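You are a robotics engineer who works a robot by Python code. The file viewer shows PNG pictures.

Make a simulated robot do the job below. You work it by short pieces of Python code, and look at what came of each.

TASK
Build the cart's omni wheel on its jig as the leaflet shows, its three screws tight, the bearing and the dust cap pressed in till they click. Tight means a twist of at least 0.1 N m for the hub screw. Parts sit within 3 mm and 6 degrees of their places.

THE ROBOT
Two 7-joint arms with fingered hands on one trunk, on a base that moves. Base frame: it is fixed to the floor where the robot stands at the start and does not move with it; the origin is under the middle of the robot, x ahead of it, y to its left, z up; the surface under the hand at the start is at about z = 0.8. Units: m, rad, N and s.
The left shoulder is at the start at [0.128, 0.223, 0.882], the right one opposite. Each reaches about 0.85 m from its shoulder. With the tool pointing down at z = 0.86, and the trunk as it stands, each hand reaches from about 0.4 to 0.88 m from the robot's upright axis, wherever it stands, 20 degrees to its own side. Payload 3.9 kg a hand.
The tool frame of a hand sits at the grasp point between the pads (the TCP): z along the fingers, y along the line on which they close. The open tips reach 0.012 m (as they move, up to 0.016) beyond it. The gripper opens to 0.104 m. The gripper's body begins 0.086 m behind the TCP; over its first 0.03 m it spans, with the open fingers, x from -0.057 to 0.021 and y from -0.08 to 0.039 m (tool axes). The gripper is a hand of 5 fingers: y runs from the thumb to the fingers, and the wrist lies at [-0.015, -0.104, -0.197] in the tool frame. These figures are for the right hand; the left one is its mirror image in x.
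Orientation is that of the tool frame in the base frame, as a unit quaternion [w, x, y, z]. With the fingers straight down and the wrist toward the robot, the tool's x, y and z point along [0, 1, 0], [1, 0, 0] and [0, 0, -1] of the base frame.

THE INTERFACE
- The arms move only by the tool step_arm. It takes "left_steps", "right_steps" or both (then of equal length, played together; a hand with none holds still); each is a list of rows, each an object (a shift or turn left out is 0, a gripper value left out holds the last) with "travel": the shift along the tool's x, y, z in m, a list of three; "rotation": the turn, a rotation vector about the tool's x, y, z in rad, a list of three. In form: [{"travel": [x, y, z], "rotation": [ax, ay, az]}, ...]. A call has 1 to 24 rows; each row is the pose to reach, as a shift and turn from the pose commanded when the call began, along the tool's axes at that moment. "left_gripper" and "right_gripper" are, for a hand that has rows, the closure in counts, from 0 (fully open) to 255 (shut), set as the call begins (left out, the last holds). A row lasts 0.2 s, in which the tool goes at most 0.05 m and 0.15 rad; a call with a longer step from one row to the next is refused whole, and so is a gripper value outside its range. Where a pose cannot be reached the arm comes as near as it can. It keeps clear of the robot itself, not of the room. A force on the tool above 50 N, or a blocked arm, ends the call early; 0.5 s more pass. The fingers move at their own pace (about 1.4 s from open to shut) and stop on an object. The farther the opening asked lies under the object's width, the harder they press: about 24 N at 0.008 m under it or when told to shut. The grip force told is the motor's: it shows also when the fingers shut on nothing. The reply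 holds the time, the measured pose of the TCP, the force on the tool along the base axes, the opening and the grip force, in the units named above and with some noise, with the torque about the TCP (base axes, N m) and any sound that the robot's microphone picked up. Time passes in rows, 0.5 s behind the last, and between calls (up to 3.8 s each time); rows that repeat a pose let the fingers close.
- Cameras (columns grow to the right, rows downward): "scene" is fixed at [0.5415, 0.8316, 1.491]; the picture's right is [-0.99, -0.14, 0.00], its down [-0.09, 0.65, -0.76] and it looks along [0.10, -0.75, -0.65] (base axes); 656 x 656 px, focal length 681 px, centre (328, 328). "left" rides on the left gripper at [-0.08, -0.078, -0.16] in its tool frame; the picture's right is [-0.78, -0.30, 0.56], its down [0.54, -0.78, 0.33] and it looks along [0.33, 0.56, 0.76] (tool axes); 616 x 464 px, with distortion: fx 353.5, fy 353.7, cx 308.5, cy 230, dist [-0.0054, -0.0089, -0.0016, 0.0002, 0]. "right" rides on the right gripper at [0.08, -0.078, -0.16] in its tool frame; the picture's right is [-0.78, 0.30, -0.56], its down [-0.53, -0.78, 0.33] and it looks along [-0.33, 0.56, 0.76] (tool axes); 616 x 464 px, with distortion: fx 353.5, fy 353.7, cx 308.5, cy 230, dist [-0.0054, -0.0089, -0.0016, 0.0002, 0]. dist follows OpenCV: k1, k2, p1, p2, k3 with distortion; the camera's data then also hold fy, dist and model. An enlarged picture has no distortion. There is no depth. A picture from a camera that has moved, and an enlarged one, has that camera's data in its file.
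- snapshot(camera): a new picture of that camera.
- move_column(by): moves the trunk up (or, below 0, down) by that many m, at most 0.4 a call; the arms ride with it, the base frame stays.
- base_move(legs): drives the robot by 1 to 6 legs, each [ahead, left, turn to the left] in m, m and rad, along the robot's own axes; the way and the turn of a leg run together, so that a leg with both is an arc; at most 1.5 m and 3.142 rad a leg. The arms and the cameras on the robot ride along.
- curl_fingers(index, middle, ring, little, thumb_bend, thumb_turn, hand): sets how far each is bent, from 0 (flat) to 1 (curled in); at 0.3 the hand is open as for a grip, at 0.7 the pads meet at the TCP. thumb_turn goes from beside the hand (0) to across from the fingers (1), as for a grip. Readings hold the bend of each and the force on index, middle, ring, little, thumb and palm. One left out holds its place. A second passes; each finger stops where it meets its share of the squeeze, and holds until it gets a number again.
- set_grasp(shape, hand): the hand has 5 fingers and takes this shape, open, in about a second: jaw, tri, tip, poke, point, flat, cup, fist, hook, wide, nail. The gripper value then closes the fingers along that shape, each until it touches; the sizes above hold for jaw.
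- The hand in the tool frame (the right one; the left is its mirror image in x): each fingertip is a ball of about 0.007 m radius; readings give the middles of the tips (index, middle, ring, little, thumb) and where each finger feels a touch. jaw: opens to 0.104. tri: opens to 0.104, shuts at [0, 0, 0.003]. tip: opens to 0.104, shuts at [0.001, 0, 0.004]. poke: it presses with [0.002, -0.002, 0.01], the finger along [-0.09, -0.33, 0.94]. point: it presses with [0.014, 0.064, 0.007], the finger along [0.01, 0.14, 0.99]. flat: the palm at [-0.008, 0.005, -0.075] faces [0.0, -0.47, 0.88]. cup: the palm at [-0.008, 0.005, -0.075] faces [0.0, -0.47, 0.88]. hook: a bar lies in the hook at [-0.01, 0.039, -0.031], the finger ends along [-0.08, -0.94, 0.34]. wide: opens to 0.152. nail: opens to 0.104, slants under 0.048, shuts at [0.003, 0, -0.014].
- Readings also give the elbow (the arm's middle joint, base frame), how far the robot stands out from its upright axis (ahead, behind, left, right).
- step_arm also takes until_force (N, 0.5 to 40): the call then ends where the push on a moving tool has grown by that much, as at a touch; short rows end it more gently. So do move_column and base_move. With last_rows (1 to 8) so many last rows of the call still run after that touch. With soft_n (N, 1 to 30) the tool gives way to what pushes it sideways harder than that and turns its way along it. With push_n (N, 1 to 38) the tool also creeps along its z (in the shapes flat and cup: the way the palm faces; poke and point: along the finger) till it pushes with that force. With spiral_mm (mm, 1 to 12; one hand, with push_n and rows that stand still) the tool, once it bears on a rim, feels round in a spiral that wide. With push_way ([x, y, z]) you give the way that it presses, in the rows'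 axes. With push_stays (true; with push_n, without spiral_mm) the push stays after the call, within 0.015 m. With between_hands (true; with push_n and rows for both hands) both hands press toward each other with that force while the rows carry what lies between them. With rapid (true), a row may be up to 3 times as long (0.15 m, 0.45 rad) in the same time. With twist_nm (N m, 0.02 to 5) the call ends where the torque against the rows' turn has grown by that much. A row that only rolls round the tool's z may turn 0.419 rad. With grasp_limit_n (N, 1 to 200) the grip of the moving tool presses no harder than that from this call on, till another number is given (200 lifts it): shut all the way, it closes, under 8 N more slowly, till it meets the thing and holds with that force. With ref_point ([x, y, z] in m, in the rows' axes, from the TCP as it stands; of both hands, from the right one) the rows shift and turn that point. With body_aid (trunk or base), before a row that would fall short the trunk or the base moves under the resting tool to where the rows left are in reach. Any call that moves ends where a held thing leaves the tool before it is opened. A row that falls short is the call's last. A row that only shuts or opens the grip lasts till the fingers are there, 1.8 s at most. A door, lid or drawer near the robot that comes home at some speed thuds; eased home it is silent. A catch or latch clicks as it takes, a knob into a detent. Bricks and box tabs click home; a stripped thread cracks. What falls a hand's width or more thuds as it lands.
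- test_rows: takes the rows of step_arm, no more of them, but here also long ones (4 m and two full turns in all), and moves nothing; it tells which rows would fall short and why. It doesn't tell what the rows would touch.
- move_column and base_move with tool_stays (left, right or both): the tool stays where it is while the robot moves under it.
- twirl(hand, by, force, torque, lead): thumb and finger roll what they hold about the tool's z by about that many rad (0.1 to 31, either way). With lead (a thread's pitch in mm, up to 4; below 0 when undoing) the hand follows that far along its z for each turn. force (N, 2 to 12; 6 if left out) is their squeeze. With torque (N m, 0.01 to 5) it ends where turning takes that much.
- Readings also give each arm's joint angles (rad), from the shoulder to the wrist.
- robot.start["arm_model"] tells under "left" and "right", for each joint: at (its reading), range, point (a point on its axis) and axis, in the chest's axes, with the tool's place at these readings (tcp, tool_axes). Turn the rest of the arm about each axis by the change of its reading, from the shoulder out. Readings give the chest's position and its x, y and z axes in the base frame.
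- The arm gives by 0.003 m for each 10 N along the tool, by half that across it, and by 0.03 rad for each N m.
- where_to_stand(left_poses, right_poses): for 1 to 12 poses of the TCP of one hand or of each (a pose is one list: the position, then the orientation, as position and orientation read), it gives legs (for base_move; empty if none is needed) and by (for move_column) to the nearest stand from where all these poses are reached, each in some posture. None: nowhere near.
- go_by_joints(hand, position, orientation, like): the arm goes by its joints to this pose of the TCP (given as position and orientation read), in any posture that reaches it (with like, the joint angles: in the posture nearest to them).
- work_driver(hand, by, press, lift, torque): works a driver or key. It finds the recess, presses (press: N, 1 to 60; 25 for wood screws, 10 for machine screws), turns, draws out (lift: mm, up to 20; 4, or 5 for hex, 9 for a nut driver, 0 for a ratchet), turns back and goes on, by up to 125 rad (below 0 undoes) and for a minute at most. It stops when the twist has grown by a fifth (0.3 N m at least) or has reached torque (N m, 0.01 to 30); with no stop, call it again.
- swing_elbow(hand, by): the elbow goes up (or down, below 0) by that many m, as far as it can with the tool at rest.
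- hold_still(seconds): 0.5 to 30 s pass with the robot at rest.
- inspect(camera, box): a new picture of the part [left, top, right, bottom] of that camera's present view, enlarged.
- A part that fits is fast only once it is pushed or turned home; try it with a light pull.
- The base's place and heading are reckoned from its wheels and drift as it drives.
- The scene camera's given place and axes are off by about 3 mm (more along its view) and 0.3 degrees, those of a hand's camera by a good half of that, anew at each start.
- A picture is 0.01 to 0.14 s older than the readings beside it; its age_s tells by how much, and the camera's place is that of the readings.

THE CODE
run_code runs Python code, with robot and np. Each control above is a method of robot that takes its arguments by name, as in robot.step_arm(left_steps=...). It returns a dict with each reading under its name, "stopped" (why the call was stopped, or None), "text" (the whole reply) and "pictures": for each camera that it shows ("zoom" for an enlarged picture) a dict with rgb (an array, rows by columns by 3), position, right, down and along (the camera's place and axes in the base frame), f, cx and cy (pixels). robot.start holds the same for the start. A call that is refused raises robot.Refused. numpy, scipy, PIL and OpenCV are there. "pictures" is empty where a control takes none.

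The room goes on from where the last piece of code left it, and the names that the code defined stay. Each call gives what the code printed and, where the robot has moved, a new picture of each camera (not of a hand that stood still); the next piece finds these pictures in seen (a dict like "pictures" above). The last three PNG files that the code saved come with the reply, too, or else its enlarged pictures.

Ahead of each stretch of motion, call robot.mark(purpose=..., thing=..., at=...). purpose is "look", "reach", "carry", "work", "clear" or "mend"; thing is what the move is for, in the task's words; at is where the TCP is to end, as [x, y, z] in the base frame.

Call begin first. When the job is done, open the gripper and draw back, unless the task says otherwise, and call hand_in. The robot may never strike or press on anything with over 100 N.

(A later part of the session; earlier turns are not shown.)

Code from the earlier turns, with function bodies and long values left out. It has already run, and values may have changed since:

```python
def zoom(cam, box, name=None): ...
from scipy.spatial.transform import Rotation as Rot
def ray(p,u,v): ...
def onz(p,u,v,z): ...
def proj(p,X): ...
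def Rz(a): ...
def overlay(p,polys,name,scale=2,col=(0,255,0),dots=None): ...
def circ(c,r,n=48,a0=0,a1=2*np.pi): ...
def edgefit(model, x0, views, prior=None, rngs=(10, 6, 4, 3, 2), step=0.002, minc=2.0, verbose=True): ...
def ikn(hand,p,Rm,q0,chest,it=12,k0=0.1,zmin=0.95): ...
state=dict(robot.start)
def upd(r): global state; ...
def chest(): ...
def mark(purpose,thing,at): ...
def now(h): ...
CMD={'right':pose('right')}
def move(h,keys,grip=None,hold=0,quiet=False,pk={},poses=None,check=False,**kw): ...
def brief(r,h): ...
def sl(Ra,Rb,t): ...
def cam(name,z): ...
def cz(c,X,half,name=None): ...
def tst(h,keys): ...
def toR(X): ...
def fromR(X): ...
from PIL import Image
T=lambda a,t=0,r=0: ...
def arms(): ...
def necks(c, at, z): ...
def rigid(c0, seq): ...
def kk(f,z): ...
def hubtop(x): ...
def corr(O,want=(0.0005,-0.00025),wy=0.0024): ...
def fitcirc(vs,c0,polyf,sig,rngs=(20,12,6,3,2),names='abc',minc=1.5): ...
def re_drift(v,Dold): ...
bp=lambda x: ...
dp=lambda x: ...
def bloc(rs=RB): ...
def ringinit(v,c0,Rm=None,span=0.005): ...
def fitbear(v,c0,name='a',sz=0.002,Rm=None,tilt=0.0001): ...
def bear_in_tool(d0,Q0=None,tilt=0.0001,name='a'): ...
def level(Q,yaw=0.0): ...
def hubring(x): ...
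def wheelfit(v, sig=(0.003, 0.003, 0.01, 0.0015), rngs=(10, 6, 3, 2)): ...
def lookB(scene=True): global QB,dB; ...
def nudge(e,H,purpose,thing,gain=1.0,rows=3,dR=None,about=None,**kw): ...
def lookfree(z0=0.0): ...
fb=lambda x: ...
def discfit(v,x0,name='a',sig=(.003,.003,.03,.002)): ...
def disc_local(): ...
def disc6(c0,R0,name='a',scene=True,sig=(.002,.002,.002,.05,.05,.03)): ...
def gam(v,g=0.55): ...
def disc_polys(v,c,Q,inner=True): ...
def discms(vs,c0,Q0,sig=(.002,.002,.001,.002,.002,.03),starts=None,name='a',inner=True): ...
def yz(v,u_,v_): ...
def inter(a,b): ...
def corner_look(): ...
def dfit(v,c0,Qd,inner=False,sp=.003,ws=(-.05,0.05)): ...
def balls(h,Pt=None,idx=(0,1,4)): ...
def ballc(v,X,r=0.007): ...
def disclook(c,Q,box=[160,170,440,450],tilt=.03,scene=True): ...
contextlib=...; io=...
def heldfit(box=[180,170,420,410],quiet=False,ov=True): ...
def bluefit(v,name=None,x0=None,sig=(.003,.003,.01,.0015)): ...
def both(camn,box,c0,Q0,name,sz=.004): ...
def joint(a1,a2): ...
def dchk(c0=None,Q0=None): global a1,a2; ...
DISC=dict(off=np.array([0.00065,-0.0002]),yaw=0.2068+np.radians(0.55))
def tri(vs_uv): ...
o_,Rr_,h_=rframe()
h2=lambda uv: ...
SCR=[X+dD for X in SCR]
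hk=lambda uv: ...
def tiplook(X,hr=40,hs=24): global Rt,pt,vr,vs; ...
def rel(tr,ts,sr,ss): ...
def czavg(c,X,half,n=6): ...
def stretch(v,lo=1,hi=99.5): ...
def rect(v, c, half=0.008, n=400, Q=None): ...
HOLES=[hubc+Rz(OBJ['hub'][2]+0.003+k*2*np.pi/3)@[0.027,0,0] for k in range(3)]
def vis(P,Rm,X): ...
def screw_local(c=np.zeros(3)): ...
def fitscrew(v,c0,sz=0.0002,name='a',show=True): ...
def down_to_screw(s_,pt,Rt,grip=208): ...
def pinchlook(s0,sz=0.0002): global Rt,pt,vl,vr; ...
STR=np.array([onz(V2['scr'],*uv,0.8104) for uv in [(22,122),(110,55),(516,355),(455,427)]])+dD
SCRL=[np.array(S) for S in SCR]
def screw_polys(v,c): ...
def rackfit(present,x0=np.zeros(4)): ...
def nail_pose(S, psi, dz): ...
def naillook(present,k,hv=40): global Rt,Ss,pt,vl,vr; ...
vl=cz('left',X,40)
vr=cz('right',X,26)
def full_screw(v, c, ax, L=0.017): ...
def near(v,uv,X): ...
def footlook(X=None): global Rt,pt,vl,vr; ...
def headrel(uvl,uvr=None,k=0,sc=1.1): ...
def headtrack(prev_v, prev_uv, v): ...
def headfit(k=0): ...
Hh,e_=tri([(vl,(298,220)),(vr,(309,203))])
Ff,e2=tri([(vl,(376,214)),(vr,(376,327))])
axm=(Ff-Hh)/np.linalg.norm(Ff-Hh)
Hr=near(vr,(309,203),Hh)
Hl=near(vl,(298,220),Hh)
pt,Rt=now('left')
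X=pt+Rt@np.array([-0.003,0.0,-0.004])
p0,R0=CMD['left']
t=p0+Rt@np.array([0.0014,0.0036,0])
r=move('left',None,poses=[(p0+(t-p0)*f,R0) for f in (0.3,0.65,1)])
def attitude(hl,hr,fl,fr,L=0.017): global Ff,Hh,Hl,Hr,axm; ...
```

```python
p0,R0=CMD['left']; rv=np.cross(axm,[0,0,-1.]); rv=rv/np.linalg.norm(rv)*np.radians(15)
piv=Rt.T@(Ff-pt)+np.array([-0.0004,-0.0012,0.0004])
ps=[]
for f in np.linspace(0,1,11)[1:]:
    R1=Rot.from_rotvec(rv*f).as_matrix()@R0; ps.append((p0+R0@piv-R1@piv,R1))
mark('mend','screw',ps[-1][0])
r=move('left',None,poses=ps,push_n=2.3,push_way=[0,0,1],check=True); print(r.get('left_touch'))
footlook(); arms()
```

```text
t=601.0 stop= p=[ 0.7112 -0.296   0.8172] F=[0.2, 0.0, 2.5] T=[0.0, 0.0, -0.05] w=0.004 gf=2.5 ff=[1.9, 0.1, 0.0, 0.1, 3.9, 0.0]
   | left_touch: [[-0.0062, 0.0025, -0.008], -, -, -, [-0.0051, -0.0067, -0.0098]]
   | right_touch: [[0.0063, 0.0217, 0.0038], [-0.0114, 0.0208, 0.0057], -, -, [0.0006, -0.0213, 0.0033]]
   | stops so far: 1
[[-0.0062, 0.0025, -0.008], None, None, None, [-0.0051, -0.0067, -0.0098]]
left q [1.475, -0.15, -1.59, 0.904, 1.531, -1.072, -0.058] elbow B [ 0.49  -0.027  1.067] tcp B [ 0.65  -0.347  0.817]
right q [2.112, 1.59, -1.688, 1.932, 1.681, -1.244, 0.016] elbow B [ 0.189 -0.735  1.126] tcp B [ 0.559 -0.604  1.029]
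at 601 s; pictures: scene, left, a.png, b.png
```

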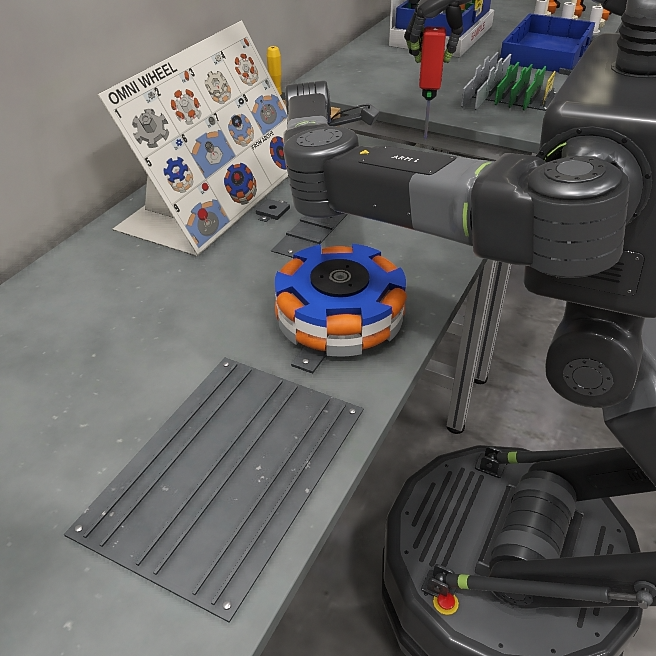

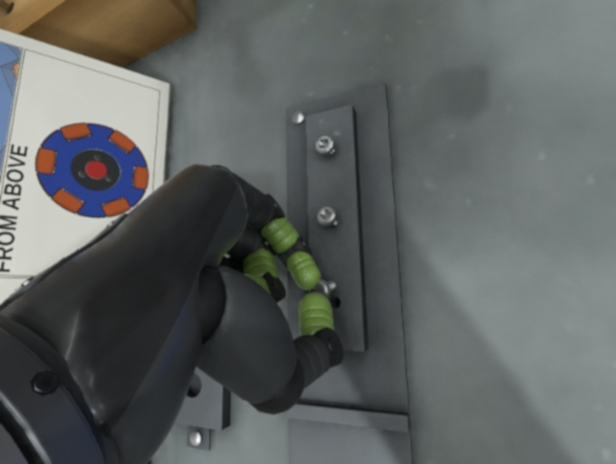

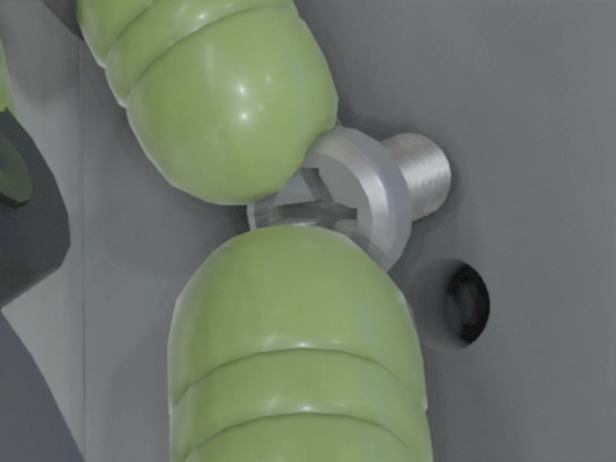

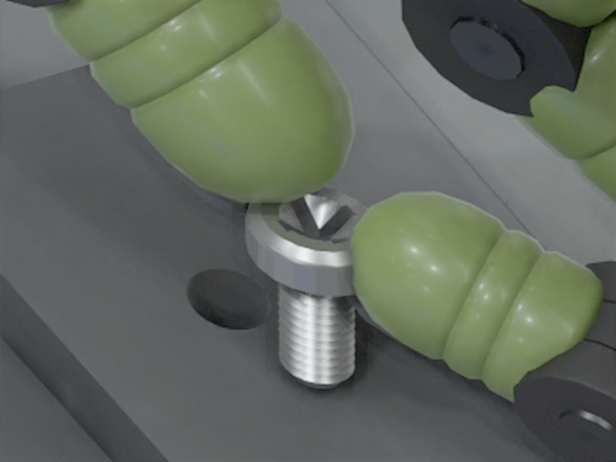

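```python
attitude((313,203),(313,216),(411,172),(317,364)); print('world axis',axm, 'robot',Rr_.T@axm)
# single-camera check: where a plumb line from the head would end in each picture
print(proj(vr,Hr+[0,0,-0.017]),proj(vl,Hl+[0,0,-0.017]))
```

```text
head [-0.0064 -0.0018 -0.0129] [0.27, 0.27] foot [-0.0062  0.005   0.0044] [0.33, 0.33] len 0.01856033652056845 axis tool [0.0135 0.3668 0.9302] 8.19918303384225
world axis [-0.0461 -0.135  -0.9898] robot [-0.0008 -0.1426 -0.9898]
[[297.5215 332.0489]] [[404.2324 208.6427]]
at 601 s; pictures: a.png, b.png
```

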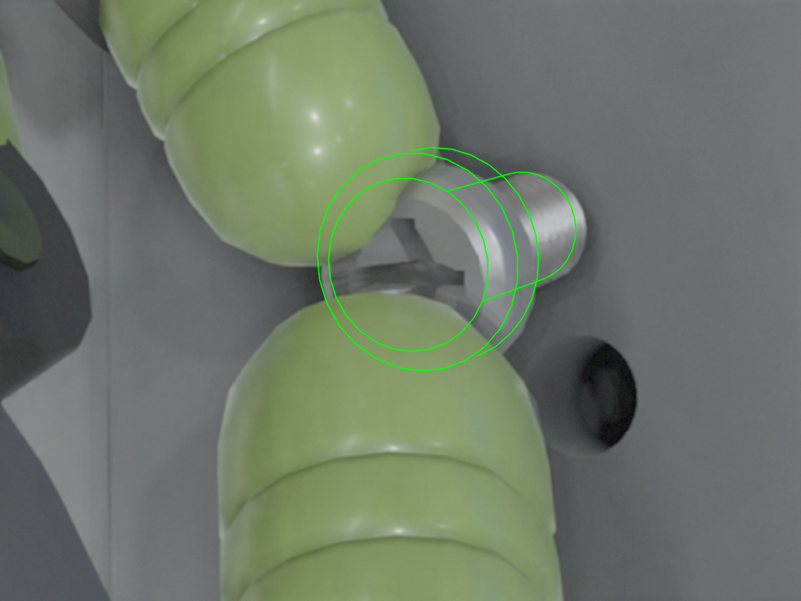

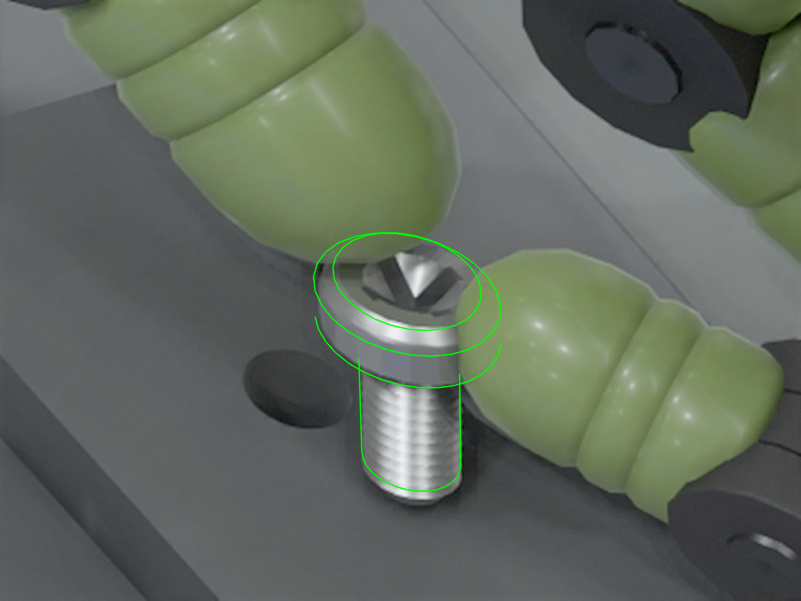

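```python
def upright(deg,n,push=2.3):
    p0,R0=CMD['left']; rv=np.cross(axm,[0,0,-1.]); rv=rv/np.linalg.norm(rv)*np.radians(deg)
    piv=Rt.T@(Ff-pt); ps=[]
    for f in np.linspace(0,1,n+1)[1:]:
        R1=Rot.from_rotvec(rv*f).as_matrix()@R0; ps.append((p0+R0@piv-R1@piv,R1))
    mark('mend','screw',ps[-1][0])
    r=move('left',None,poses=ps,push_n=push,push_way=[float(a) for a in R0.T@[0,0,-1.]],check=True); print(r.get('left_touch'))
upright(8,6); footlook()
```

```text
t=602.5 stop= p=[ 0.7119 -0.2967  0.8185] F=[-0.1, -0.7, 2.2] T=[-0.01, 0.0, -0.06] w=0.004 gf=3.1 ff=[2.1, 0.0, 0.1, 0.0, 3.7, 0.1]
   | left_touch: [[-0.0058, 0.001, -0.0082], -, -, -, [-0.0056, -0.0075, -0.0097]]
   | right_touch: [[0.0061, 0.0218, 0.004], [-0.0109, 0.021, 0.0054], -, -, [0.0015, -0.0213, 0.0027]]
   | stops so far: 1
[[-0.0058, 0.001, -0.0082], None, None, None, [-0.0056, -0.0075, -0.0097]]
at 603 s; pictures: scene, left, a.png, b.png
```

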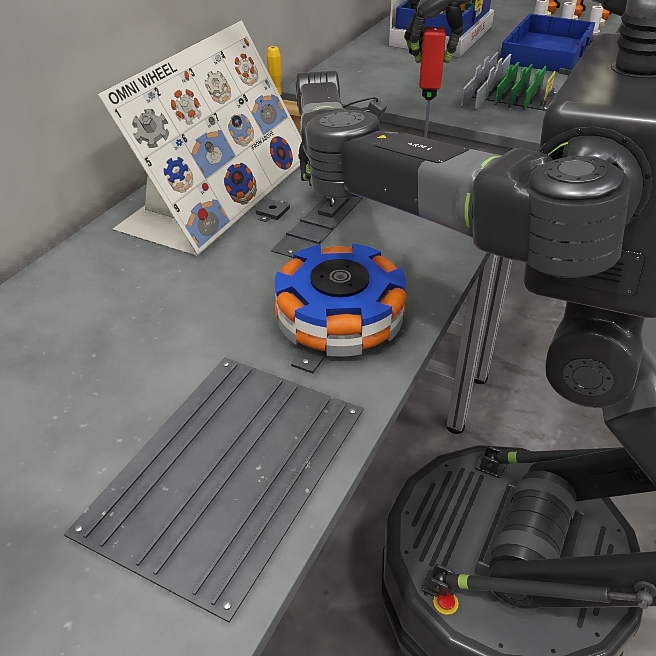

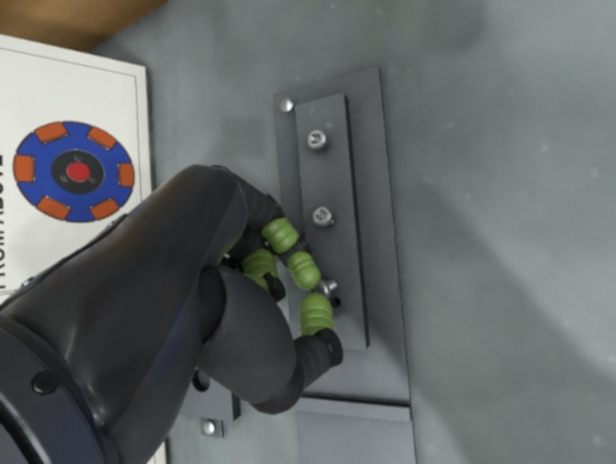

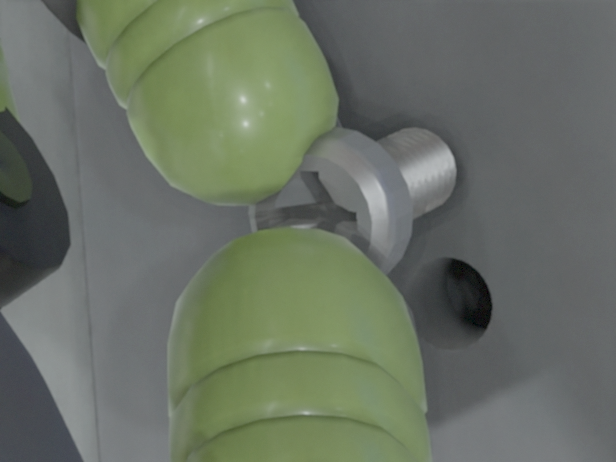

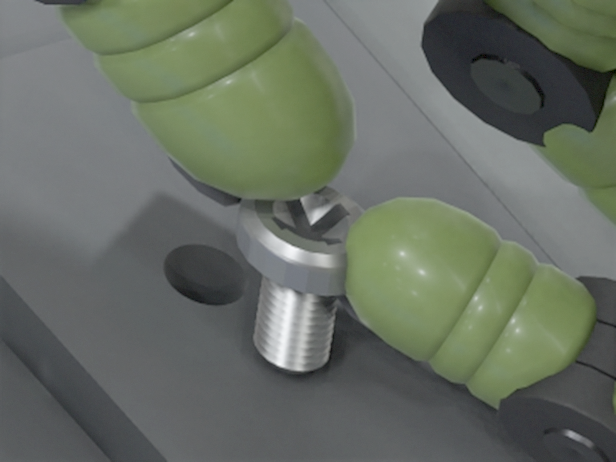

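```python
attitude((314,205),(305,216),(415,168),(293,349)); print('world axis',axm, 'robot',Rr_.T@axm)
print(proj(vr,Hr+[0,0,-0.0178]),proj(vl,Hl+[0,0,-0.0178]),Rt[:,2],Rr_.T@(Ff-SCR[0]))
```

```text
head [-0.008  -0.0035 -0.0151] [0.26, 0.26] foot [-0.0076  0.0041  0.0029] [0.12, 0.12] len 0.019556452149162507 axis tool [0.0214 0.3848 0.9227] 1.161280218062435
world axis [ 0.0128 -0.0157 -0.9998] robot [ 0.0171 -0.0108 -0.9998]
[[288.1326 337.4193]] [[409.2633 173.4687]] [-0.0643  0.3633 -0.9295] [ 0.0007 -0.0103 -0.0052]
at 603 s; pictures: a.png, b.png
```

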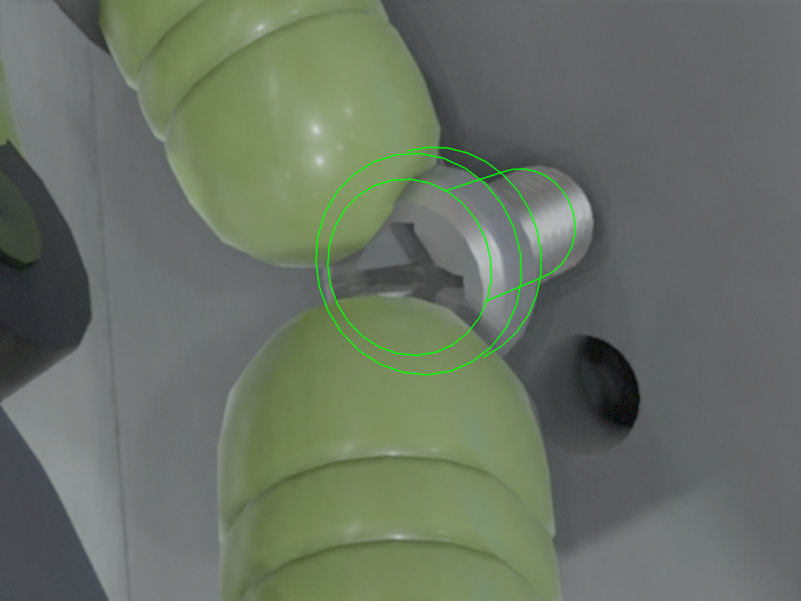

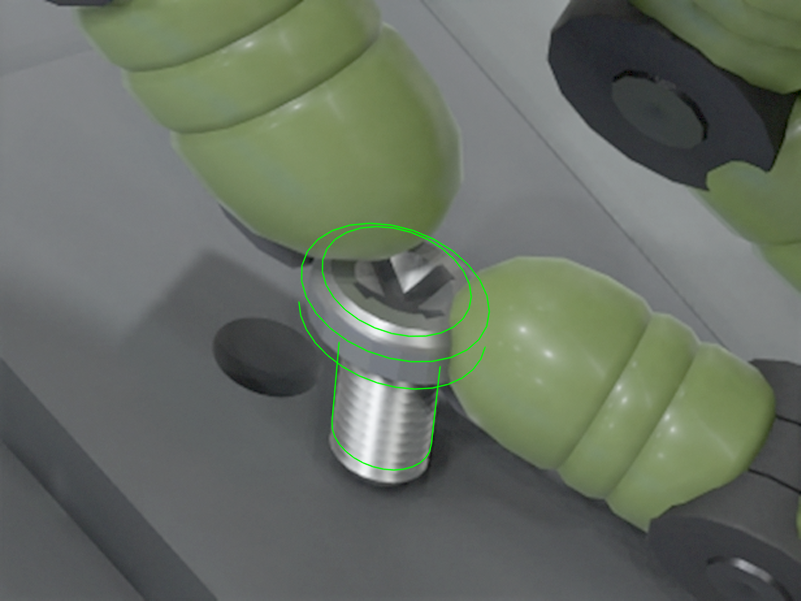

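```python
dr_=onz(vr,205,274,0.8104)-onz(vr,294,355,0.8104); dl_=onz(vl,446,303,0.813)-onz(vl,420,166,0.813); print(Rr_.T@dr_*1e3,Rr_.T@dl_*1e3)
d=(dr_+dl_)/2; p0,R0=CMD['left']; mark('mend','screw',p0+d*0.7)
r=move('left',None,poses=[(p0+d*f,R0) for f in (0.12,0.26,0.4,0.54,0.66)]); print(r.get('left_touch'))
footlook()
```

```text
[-1.3737  9.8977  0.    ] [-1.1802  9.7358  0.    ]
t=603.8 stop= p=[ 0.7133 -0.2889  0.8159] F=[-0.5, -0.2, 0.6] T=[-0.03, 0.03, 0.02] w=0.0041 gf=2.9 ff=[2.9, 0.0, 0.1, 0.0, 3.2, 0.0]
   | left_touch: [[-0.006, 0.0022, -0.0082], -, -, -, [-0.0043, -0.0073, -0.008]]
   | right_touch: [[0.003, 0.0217, 0.0037], [-0.01, 0.0203, 0.0044], [-0.0211, 0.0181, -0.0005], -, [0.0011, -0.0196, 0.003]]
   | stops so far: 1
[[-0.006, 0.0022, -0.0082], None, None, None, [-0.0043, -0.0073, -0.008]]
at 604 s; pictures: scene, left, a.png, b.png
```

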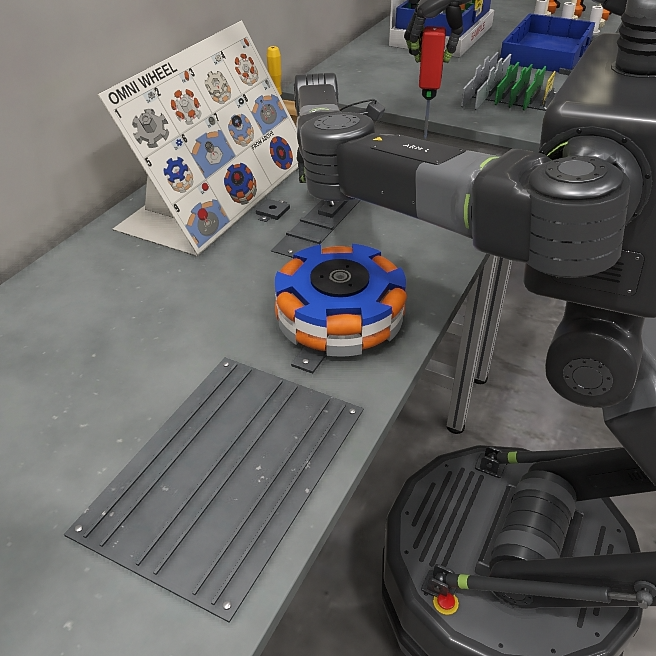

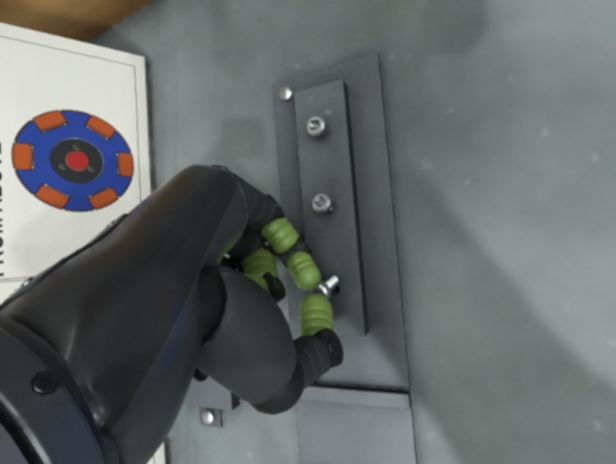

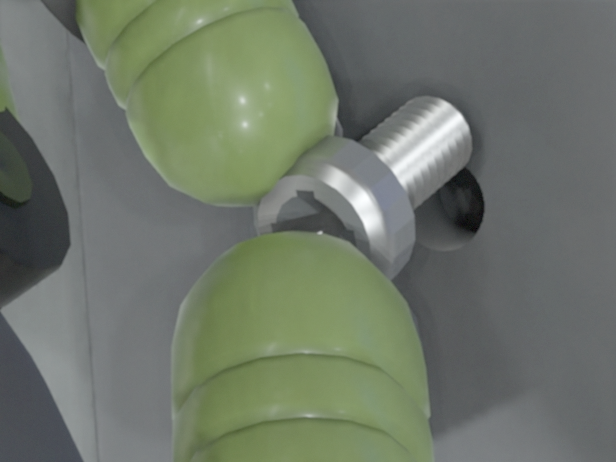

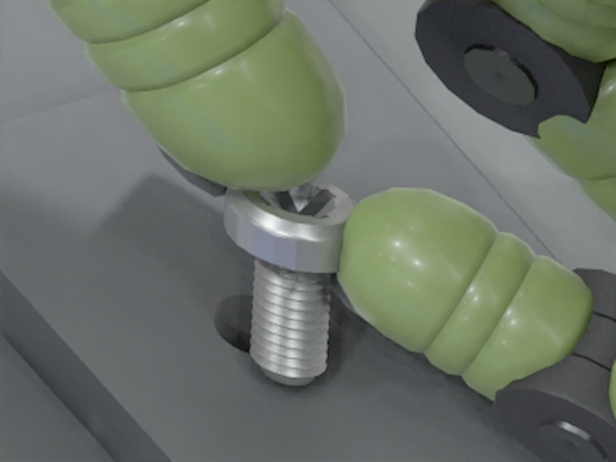

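```python
attitude((306,222),(293,203),(433,132),(289,358)); print('robot axis',Rr_.T@axm)
dr_=onz(vr,256,322,0.8104)-onz(vr,289,362,0.8104); dl_=onz(vl,440,205,0.813)-onz(vl,437,129,0.813); print('hole - foot',Rr_.T@dr_*1e3,Rr_.T@dl_*1e3)
r=upd(robot.hold_still(seconds=1.5)); brief(r,'left'); print(state['right_finger forces'],state['right_fingertips'])
```

```text
head [-0.0072 -0.0043 -0.015 ] [0.43, 0.43] foot [-0.0114  0.0039 -0.0011] [0.06, 0.06] len 0.016697642209983096 axis tool [-0.2522  0.4881  0.8355] 17.46705053820479
robot axis [-0.1661 -0.25   -0.9539]
hole - foot [0.1556 4.5541 0.    ] [0.1941 5.3337 0.    ]
t=605.3 stop= p=[ 0.7132 -0.2889  0.8161] F=[0.4, 0.0, 1.4] T=[-0.02, 0.01, 0.0] w=0.004 gf=2.8 ff=[2.2, 0.0, 0.0, 0.0, 3.6, 0.1]
   | left_mean force: [-0.01, 0.02, 1.45]
   | left_touch: [[-0.0058, 0.0014, -0.0076], -, -, -, [-0.0044, -0.0065, -0.0086]]
   | right_touch: [[0.0039, 0.0222, 0.0046], [-0.01, 0.0208, 0.0041], -, -, [0.0001, -0.0197, 0.0025]]
   | stops so far: 1
[14.6, 7.3, 0.3, 0.0, 22.0, 0.1] [[0.0038, 0.0257, 0.0046], [-0.0104, 0.0255, 0.0045], [-0.0262, 0.0178, 0.0006], [-0.0425, 0.0201, -0.0124], [0.0002, -0.0255, 0.0029]]
at 605 s; pictures: scene, a.png, b.png
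```

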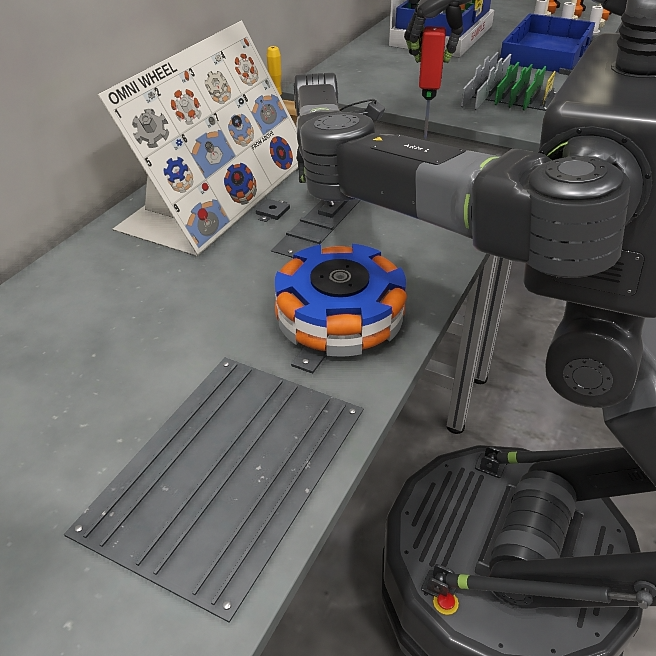

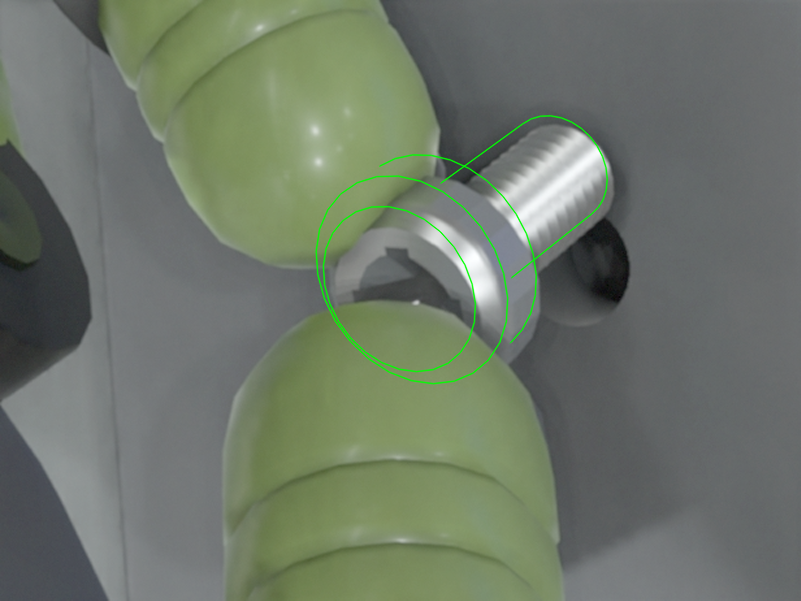

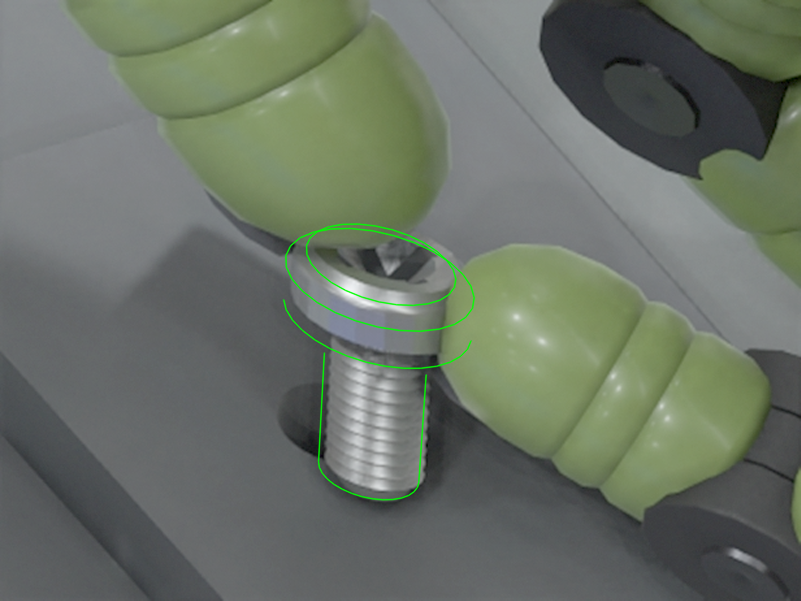

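```python
yh=Rt[:,1].copy(); yh[2]=0; yh/=np.linalg.norm(yh); xh=np.cross(yh,[0,0,-1.]); print(Rr_.T@xh,Rr_.T@yh,axm@xh,axm@yh)
p0,R0=CMD['left']; d=-xh*0.0032; mark('mend','screw',p0+d)
r=move('left',None,poses=[(p0+d*f,R0) for f in (0.3,0.65,1)]); print(r.get('left_touch'))
footlook()
```

```text
[0.892 0.452 0.   ] [ 0.452 -0.892  0.   ] -0.2611493319551702 0.1479710271229873
t=606.1 stop= p=[ 0.7086 -0.2901  0.8183] F=[0.1, 0.2, 0.4] T=[0.0, -0.01, 0.0] w=0.0035 gf=2.9 ff=[1.8, 0.0, 0.0, 0.1, 2.8, 0.0]
   | left_touch: [[-0.0061, 0.0022, -0.0074], -, -, -, [-0.0051, -0.0069, -0.0093]]
   | right_touch: [[0.0049, 0.0214, 0.0046], [-0.0092, 0.0221, 0.0048], -, -, [-0.0011, -0.0206, 0.0034]]
   | stops so far: 1
[[-0.0061, 0.0022, -0.0074], None, None, None, [-0.0051, -0.0069, -0.0093]]
at 606 s; pictures: scene, left, a.png, b.png
```

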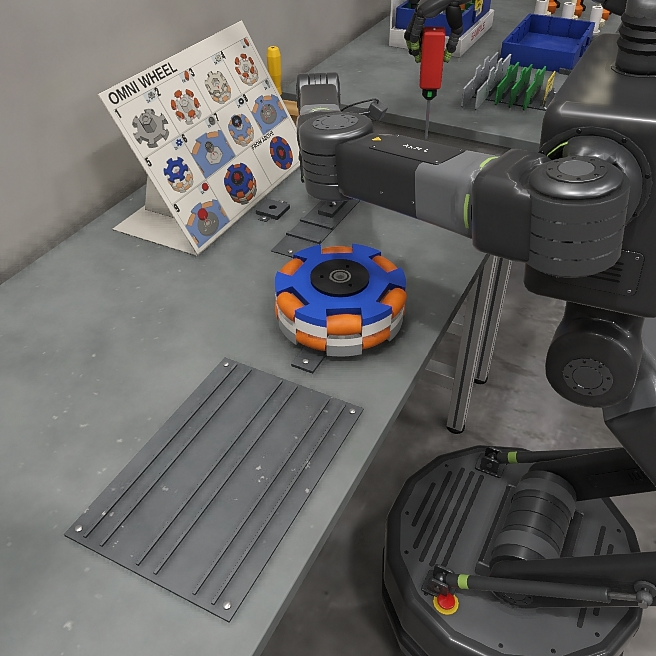

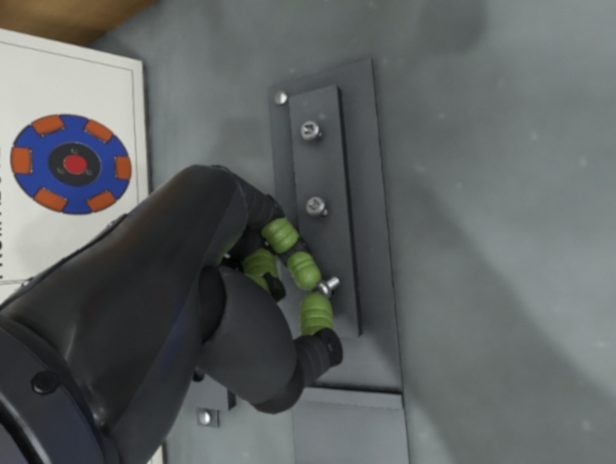

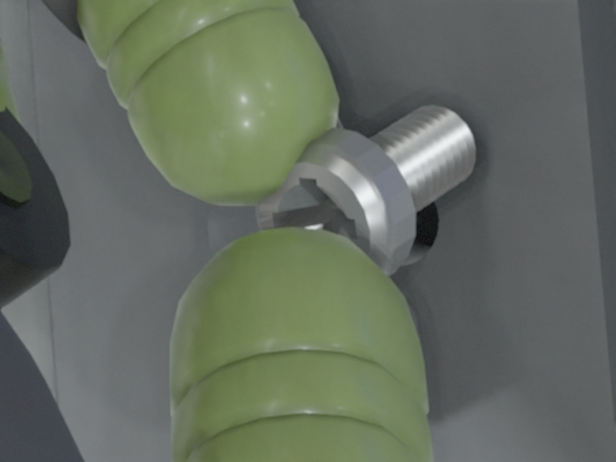

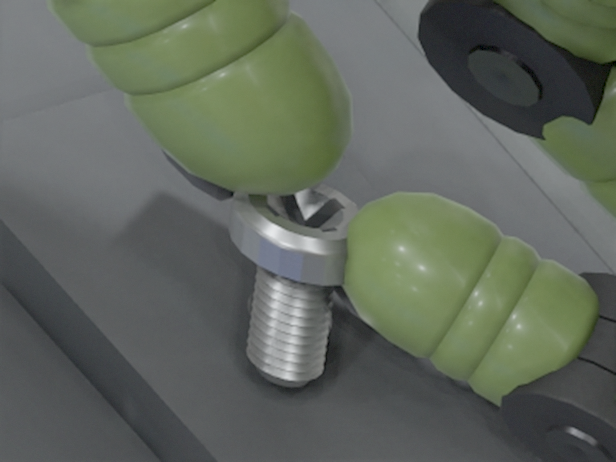

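```python
p0,R0=CMD['left']; mark('mend','screw',p0+[0,0,0.002])
r=move('left',None,poses=[(p0+[0,0,z],R0) for z in (0.0004,0.0008,0.0012,0.0016,0.002,0.002,0.002)]); print(r.get('left_touch'),state['left_fingertips'][0],state['left_fingertips'][4])
footlook()
```

```text
t=607.6 stop= p=[ 0.71   -0.2906  0.82  ] F=[0.4, 0.8, 0.8] T=[0.0, -0.01, 0.0] w=0.0035 gf=3.0 ff=[1.9, 0.0, 0.0, 0.0, 2.8, 0.0]
   | left_mean force: [-0.2, -0.2, 0.01]
   | left_touch: [[-0.006, 0.0023, -0.0076], -, -, -, [-0.0051, -0.0067, -0.0085]]
   | right_touch: [[0.006, 0.0215, 0.0056], [-0.0106, 0.0222, 0.0052], -, -, [0.0016, -0.0202, 0.0026]]
   | stops so far: 1
[[-0.006, 0.0023, -0.0076], None, None, None, [-0.0051, -0.0067, -0.0085]] [-0.0039, 0.0069, -0.014] [-0.0031, -0.0112, -0.0146]
at 608 s; pictures: scene, a.png, b.png
```

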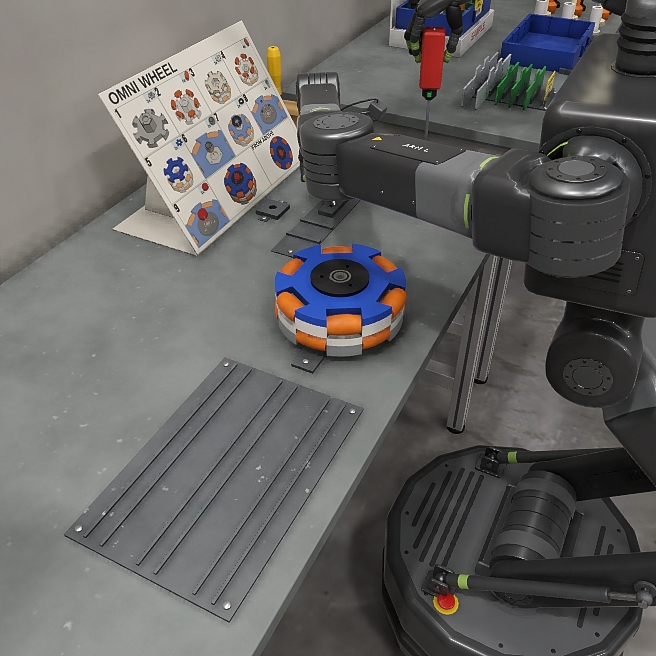

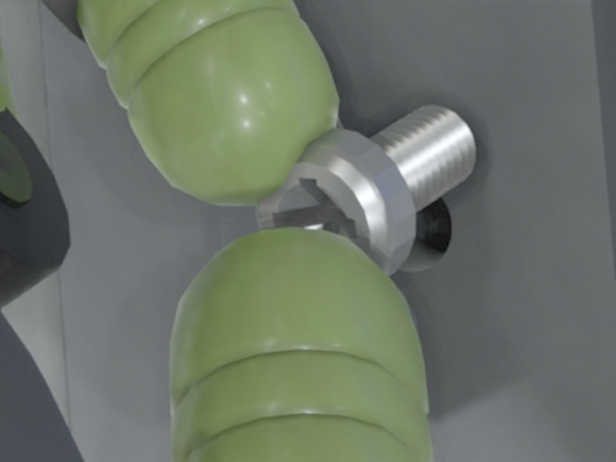

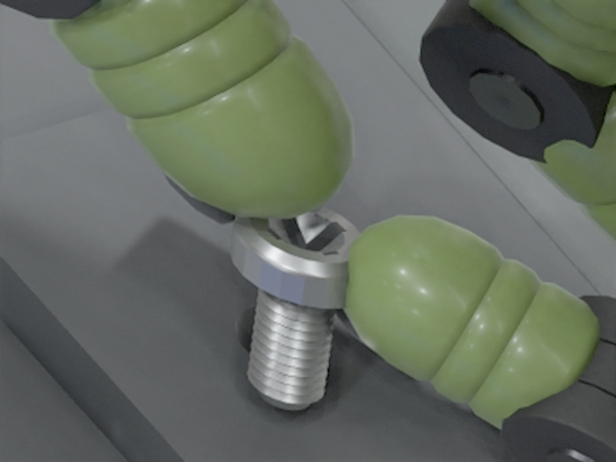

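```python
def rackfit_r(present):
    p=robot.snapshot(camera='right')['pictures']['right']; uv=proj(cam('right',p),STR); (cx,cy)=(uv.min(0)+uv.max(0))/2; hy=80; hx=hy*616/464; cx=np.clip(cx,hx,616-hx); cy=np.clip(cy,hy,464-hy)
    v=gam(cam('right',zoom('right',[int(cx-hx),int(cy-hy),int(cx+hx),int(cy+hy)])))
    pf=lambda x:[np.vstack([STR,STR[:1]])+x]
    x=edgefit(lambda x:[(dict(v),pf(x))],np.zeros(3),[v],prior=lambda x:x/np.array((.004,.004,.0003)),rngs=(8,5,3,2),step=0.001,minc=1.0,verbose=False)
    overlay(v,pf(x),'c.png',1.2); print('rack in right cam',x); return x
Ss=rackfit([2]); xr=rackfit_r([2]); offR=(Ss[0]-SCRL[0])-xr; print('right -> left frame',offR)
vr_=dict(vr); vr_['position']=vr['position']+offR
def plane(v,a,b):
    o,d1=ray(v,*a); _,d2=ray(v,*b); n=np.cross(d1,d2); return o,n/np.linalg.norm(n)
def midplane(v,e1,e2):
    o,n1=plane(v,*e1); _,n2=plane(v,*e2); n2=n2*np.sign(n1@n2); n=n1+n2; return o,n/np.linalg.norm(n),np.arccos(n1@n2)
ol,nl,al=midplane(vl,((372,135),(420,108.5)),((416,209),(470,175))); orr,nr,ar=midplane(vr_,((258,290),(248,370)),((335,310),(326,385)))
axm=np.cross(nl,nr); axm/=np.linalg.norm(axm); axm*=-np.sign(axm[2]); print('axis tool',Rt.T@axm,'robot',Rr_.T@axm,'range by width',0.006/al,0.006/ar)
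Ff,e2=tri([(vl,(441,143)),(vr_,(286,388))]); Hh,e1=tri([(vl,(310,214)),(vr_,(302,229))]); print('foot',Rt.T@(Ff-pt),e2,'over strip',Ff[2]-Ss[0][2]+0.0091,'head',Rt.T@(Hh-pt),e1,np.linalg.norm(Ff-Hh),Rt.T@(Ff-Hh)/np.linalg.norm(Ff-Hh))
overlay(gam(vl),full_screw(vl,Ff-axm*0.018,axm,0.018),'a.png',1.3); overlay(gam(vr),full_screw(vr,Ff-axm*0.018-offR,axm,0.018),'b.png',1.3)
```

```text
rack (320, array([0.0003, 0.0009, 0.0013, 0.005 ]))
rack in right cam [0.0008 0.0006 0.    ]
right -> left frame [-0.0007  0.0004  0.0013]
axis tool [-0.1911  0.4312  0.8818] robot [-0.1447 -0.158  -0.9768] range by width 0.0941233741216888 0.40441952928562136
foot [-0.01    0.0049  0.0033] [0.14, 0.14] over strip 0.002340986363054468 head [-0.007  -0.0033 -0.0137] [0.39, 0.39] 0.019132329726223054 [-0.1583  0.4248  0.8913]
at 608 s; pictures: c.png, a.png, b.png
```

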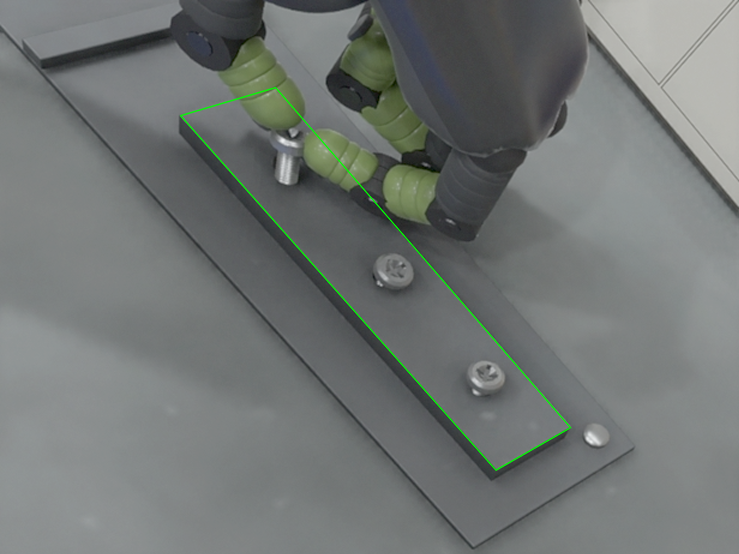

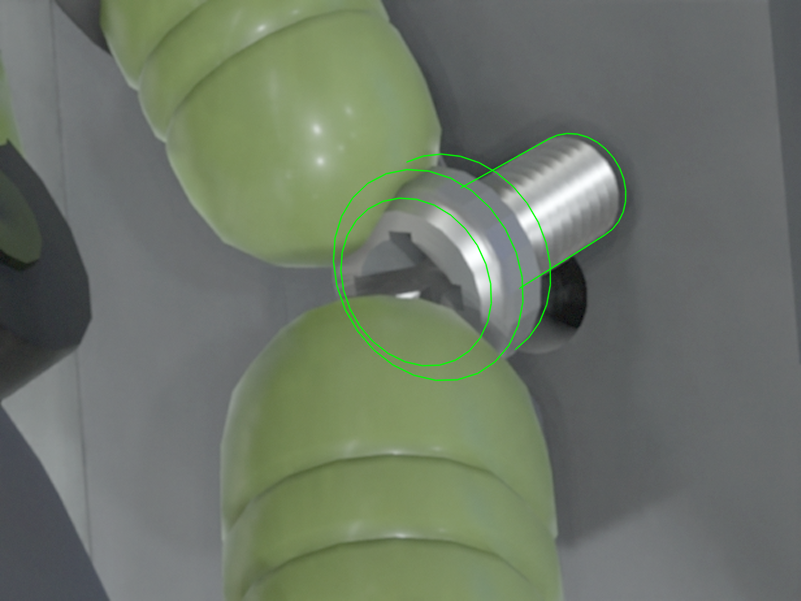

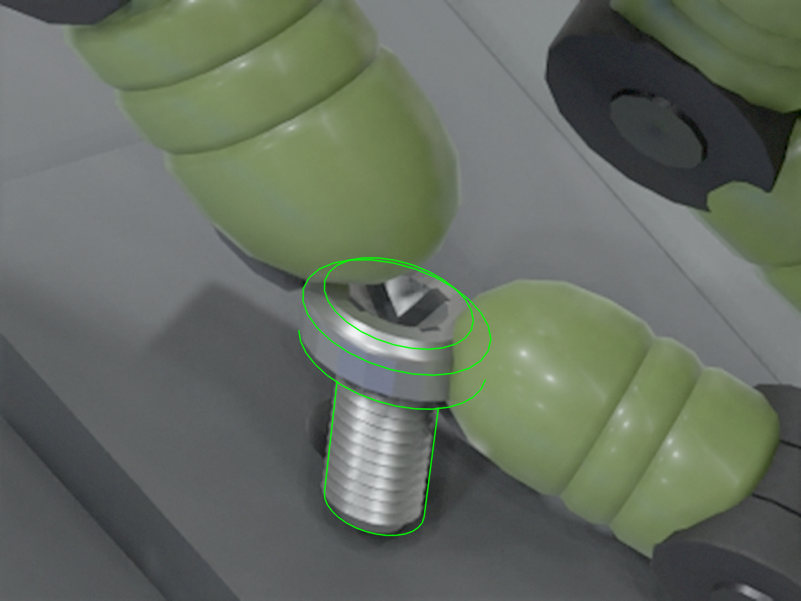

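```python
FT=Rt.T@(Ff-pt); AT=np.array([-0.175,0.428,0.887]); AT/=np.linalg.norm(AT)
def upright_R(psi,AT,keep=0.0):
    R0=T(psi); a=R0@AT; rv=np.cross(a,[0,0,-1.]); s=np.linalg.norm(rv)
    return Rot.from_rotvec(rv/max(s,1e-9)*(np.arcsin(s)-np.radians(keep))).as_matrix()@R0
p0,R0=CMD['left']
for psi in (-60,-75,-90):
    R1=upright_R(psi,AT,2); P1=HOLES[2]+[0,0,0.012]-R1@FT
    keys=[(p0+[0,0,0.025],R0),(fromR((0.46,-0.06,0.925)),sl(R0,R1,0.5)),(P1+[0,0,0.012]+Rr_@[0.01,-0.015,0],R1),(P1,R1)]
    q,er,pts=ikn('left',P1,R1,np.array(state['left_joint angles']),chest(),it=40,zmin=1.02)
    print(psi,tst('left',keys+[(P1-[0,0,0.02],R1)]),q.round(2),toR(pts[3]).round(2),toR(pts[5]).round(2),'cam',toR(P1+R1@[-0.08,-0.078,-0.16]).round(2))
```

```text
-60 every row is in reach [ 1.82  0.67 -1.74  2.25  1.38 -1.31  0.51] [0.3  0.41 1.17] [0.33 0.11 1.13] cam [0.25 0.06 1.07]
-75 every row is in reach [ 1.8   0.69 -1.72  2.24  1.41 -1.26  0.22] [0.3  0.41 1.16] [0.33 0.11 1.13] cam [0.25 0.09 1.07]
-90 every row is in reach [ 1.78  0.71 -1.7   2.23  1.47 -1.23 -0.07] [0.3  0.42 1.16] [0.34 0.12 1.13] cam [0.25 0.11 1.07]
at 608 s; pictures: scene
```

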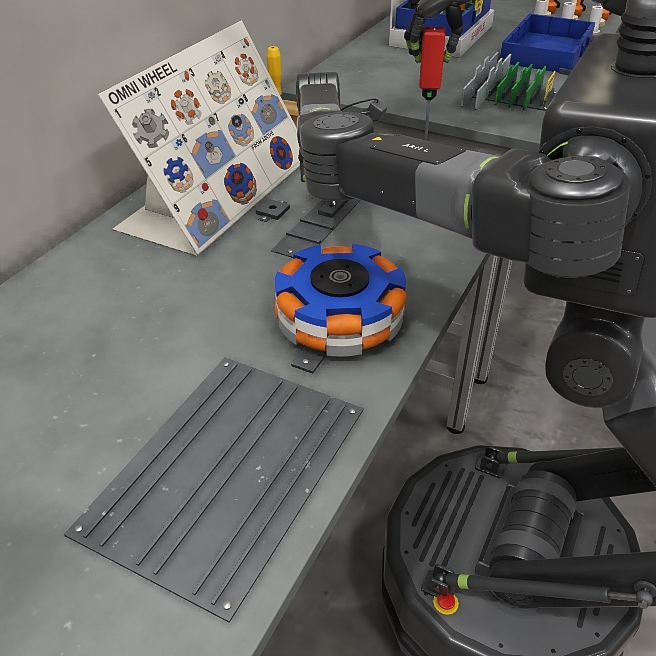

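```python
R1=upright_R(-62,AT,2); P1=HOLES[2]+[0,0,0.012]-R1@FT
keys=[(p0+[0,0,0.025],R0),(fromR((0.46,-0.06,0.925)),sl(R0,R1,0.5)),(P1+[0,0,0.012]+Rr_@[0.01,-0.015,0],R1),(P1,R1)]
mark('carry','screw',P1)
r=move('left',keys,check=True,pk=dict(vmax=0.025,blend=0.015)); arms()
def wheel_l():
    v=cam('left',zoom('left',[150,90,616,441])); x,f=bluefit(v,sig=(.004,.004,.01,.003))
    with contextlib.redirect_stdout(io.StringIO()) as s_:
        cc,QQ=discms([v],np.r_[x[:2]+DISC['off'],x[3]+0.006],Rz(x[2]+0.0096),sig=(.001,.001,.0002,.0005,.0005,.02),starts=[(0,0,0)],name='tmp',inner=False)
    overlay(gam(v),disc_polys(v,cc,QQ,False)+f(x),'c.png',1.4); yw=np.arctan2(QQ[1,0],QQ[0,0])
    print('wheel',x,'disc-wheel',(cc-np.r_[x[:2],x[3]])*1e3,'dyaw',np.degrees(yw-x[2]))
    return x,cc,yw
def holelook(k,hv=42):
    global vl,pt,Rt,WX,HD,HH
    pt,Rt=now('left'); WX,cc,yw=wheel_l(); HD=cc+Rz(yw+k*2*np.pi/3)@[0.02695,0,0]; HH=np.r_[WX[:2],WX[3]]+Rz(WX[2]+k*2*np.pi/3)@[0.02695,0,0]
    F_=pt+Rt@FT; a_=Rt@AT; vl=cz('left',(F_+HD)/2+[0,0,0.004],hv)
    overlay(gam(vl),full_screw(vl,F_-a_*0.0185,a_,0.0185)[3:]+[circ(HD,0.0036,24)],'a.png',1.3)
    print('foot - disc hole (mm)',(F_-HD)*1e3,'hub hole - disc hole',(HH-HD)[:2]*1e3,'axis',a_); return F_-HD
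e=holelook(2); Image.fromarray(gam(cz('scene',HOLES[2],35))['rgb']).save('b.png')
```

```text
t=611.2 stop= p=[0.6455 0.0104 0.9004] F=[0.5, 0.0, -0.2] T=[-0.01, -0.03, 0.0] w=0.0022 gf=3.2 ff=[2.5, 0.0, 0.1, 0.1, 3.1, 0.0]
   | left_touch: [[-0.007, 0.0019, -0.0082], -, -, -, [-0.0056, -0.0068, -0.0086]]
   | right_touch: [[0.0061, 0.0217, 0.0055], [-0.0095, 0.0221, 0.0042], -, -, [0.0007, -0.0197, 0.0029]]
   | stops so far: 1
left q [1.751, 0.686, -1.676, 2.255, 1.349, -1.347, 0.468] elbow B [0.439 0.229 1.146] tcp B [ 0.49  -0.078  0.9  ]
right q [2.115, 1.59, -1.684, 1.927, 1.684, -1.248, 0.01] elbow B [ 0.19  -0.738  1.126] tcp B [ 0.558 -0.604  1.029]
wheel [0.643  0.0281 0.2089 0.8805] disc-wheel [ 0.6435 -0.1594  5.7445] dyaw 0.5792468542673965
foot - disc hole (mm) [1.0579 2.4597 7.6565] hub hole - disc hole [-0.903   0.2424] axis [-0.0052 -0.0413 -0.9991]
at 611 s; pictures: scene, left, c.png, a.png, b.png
```

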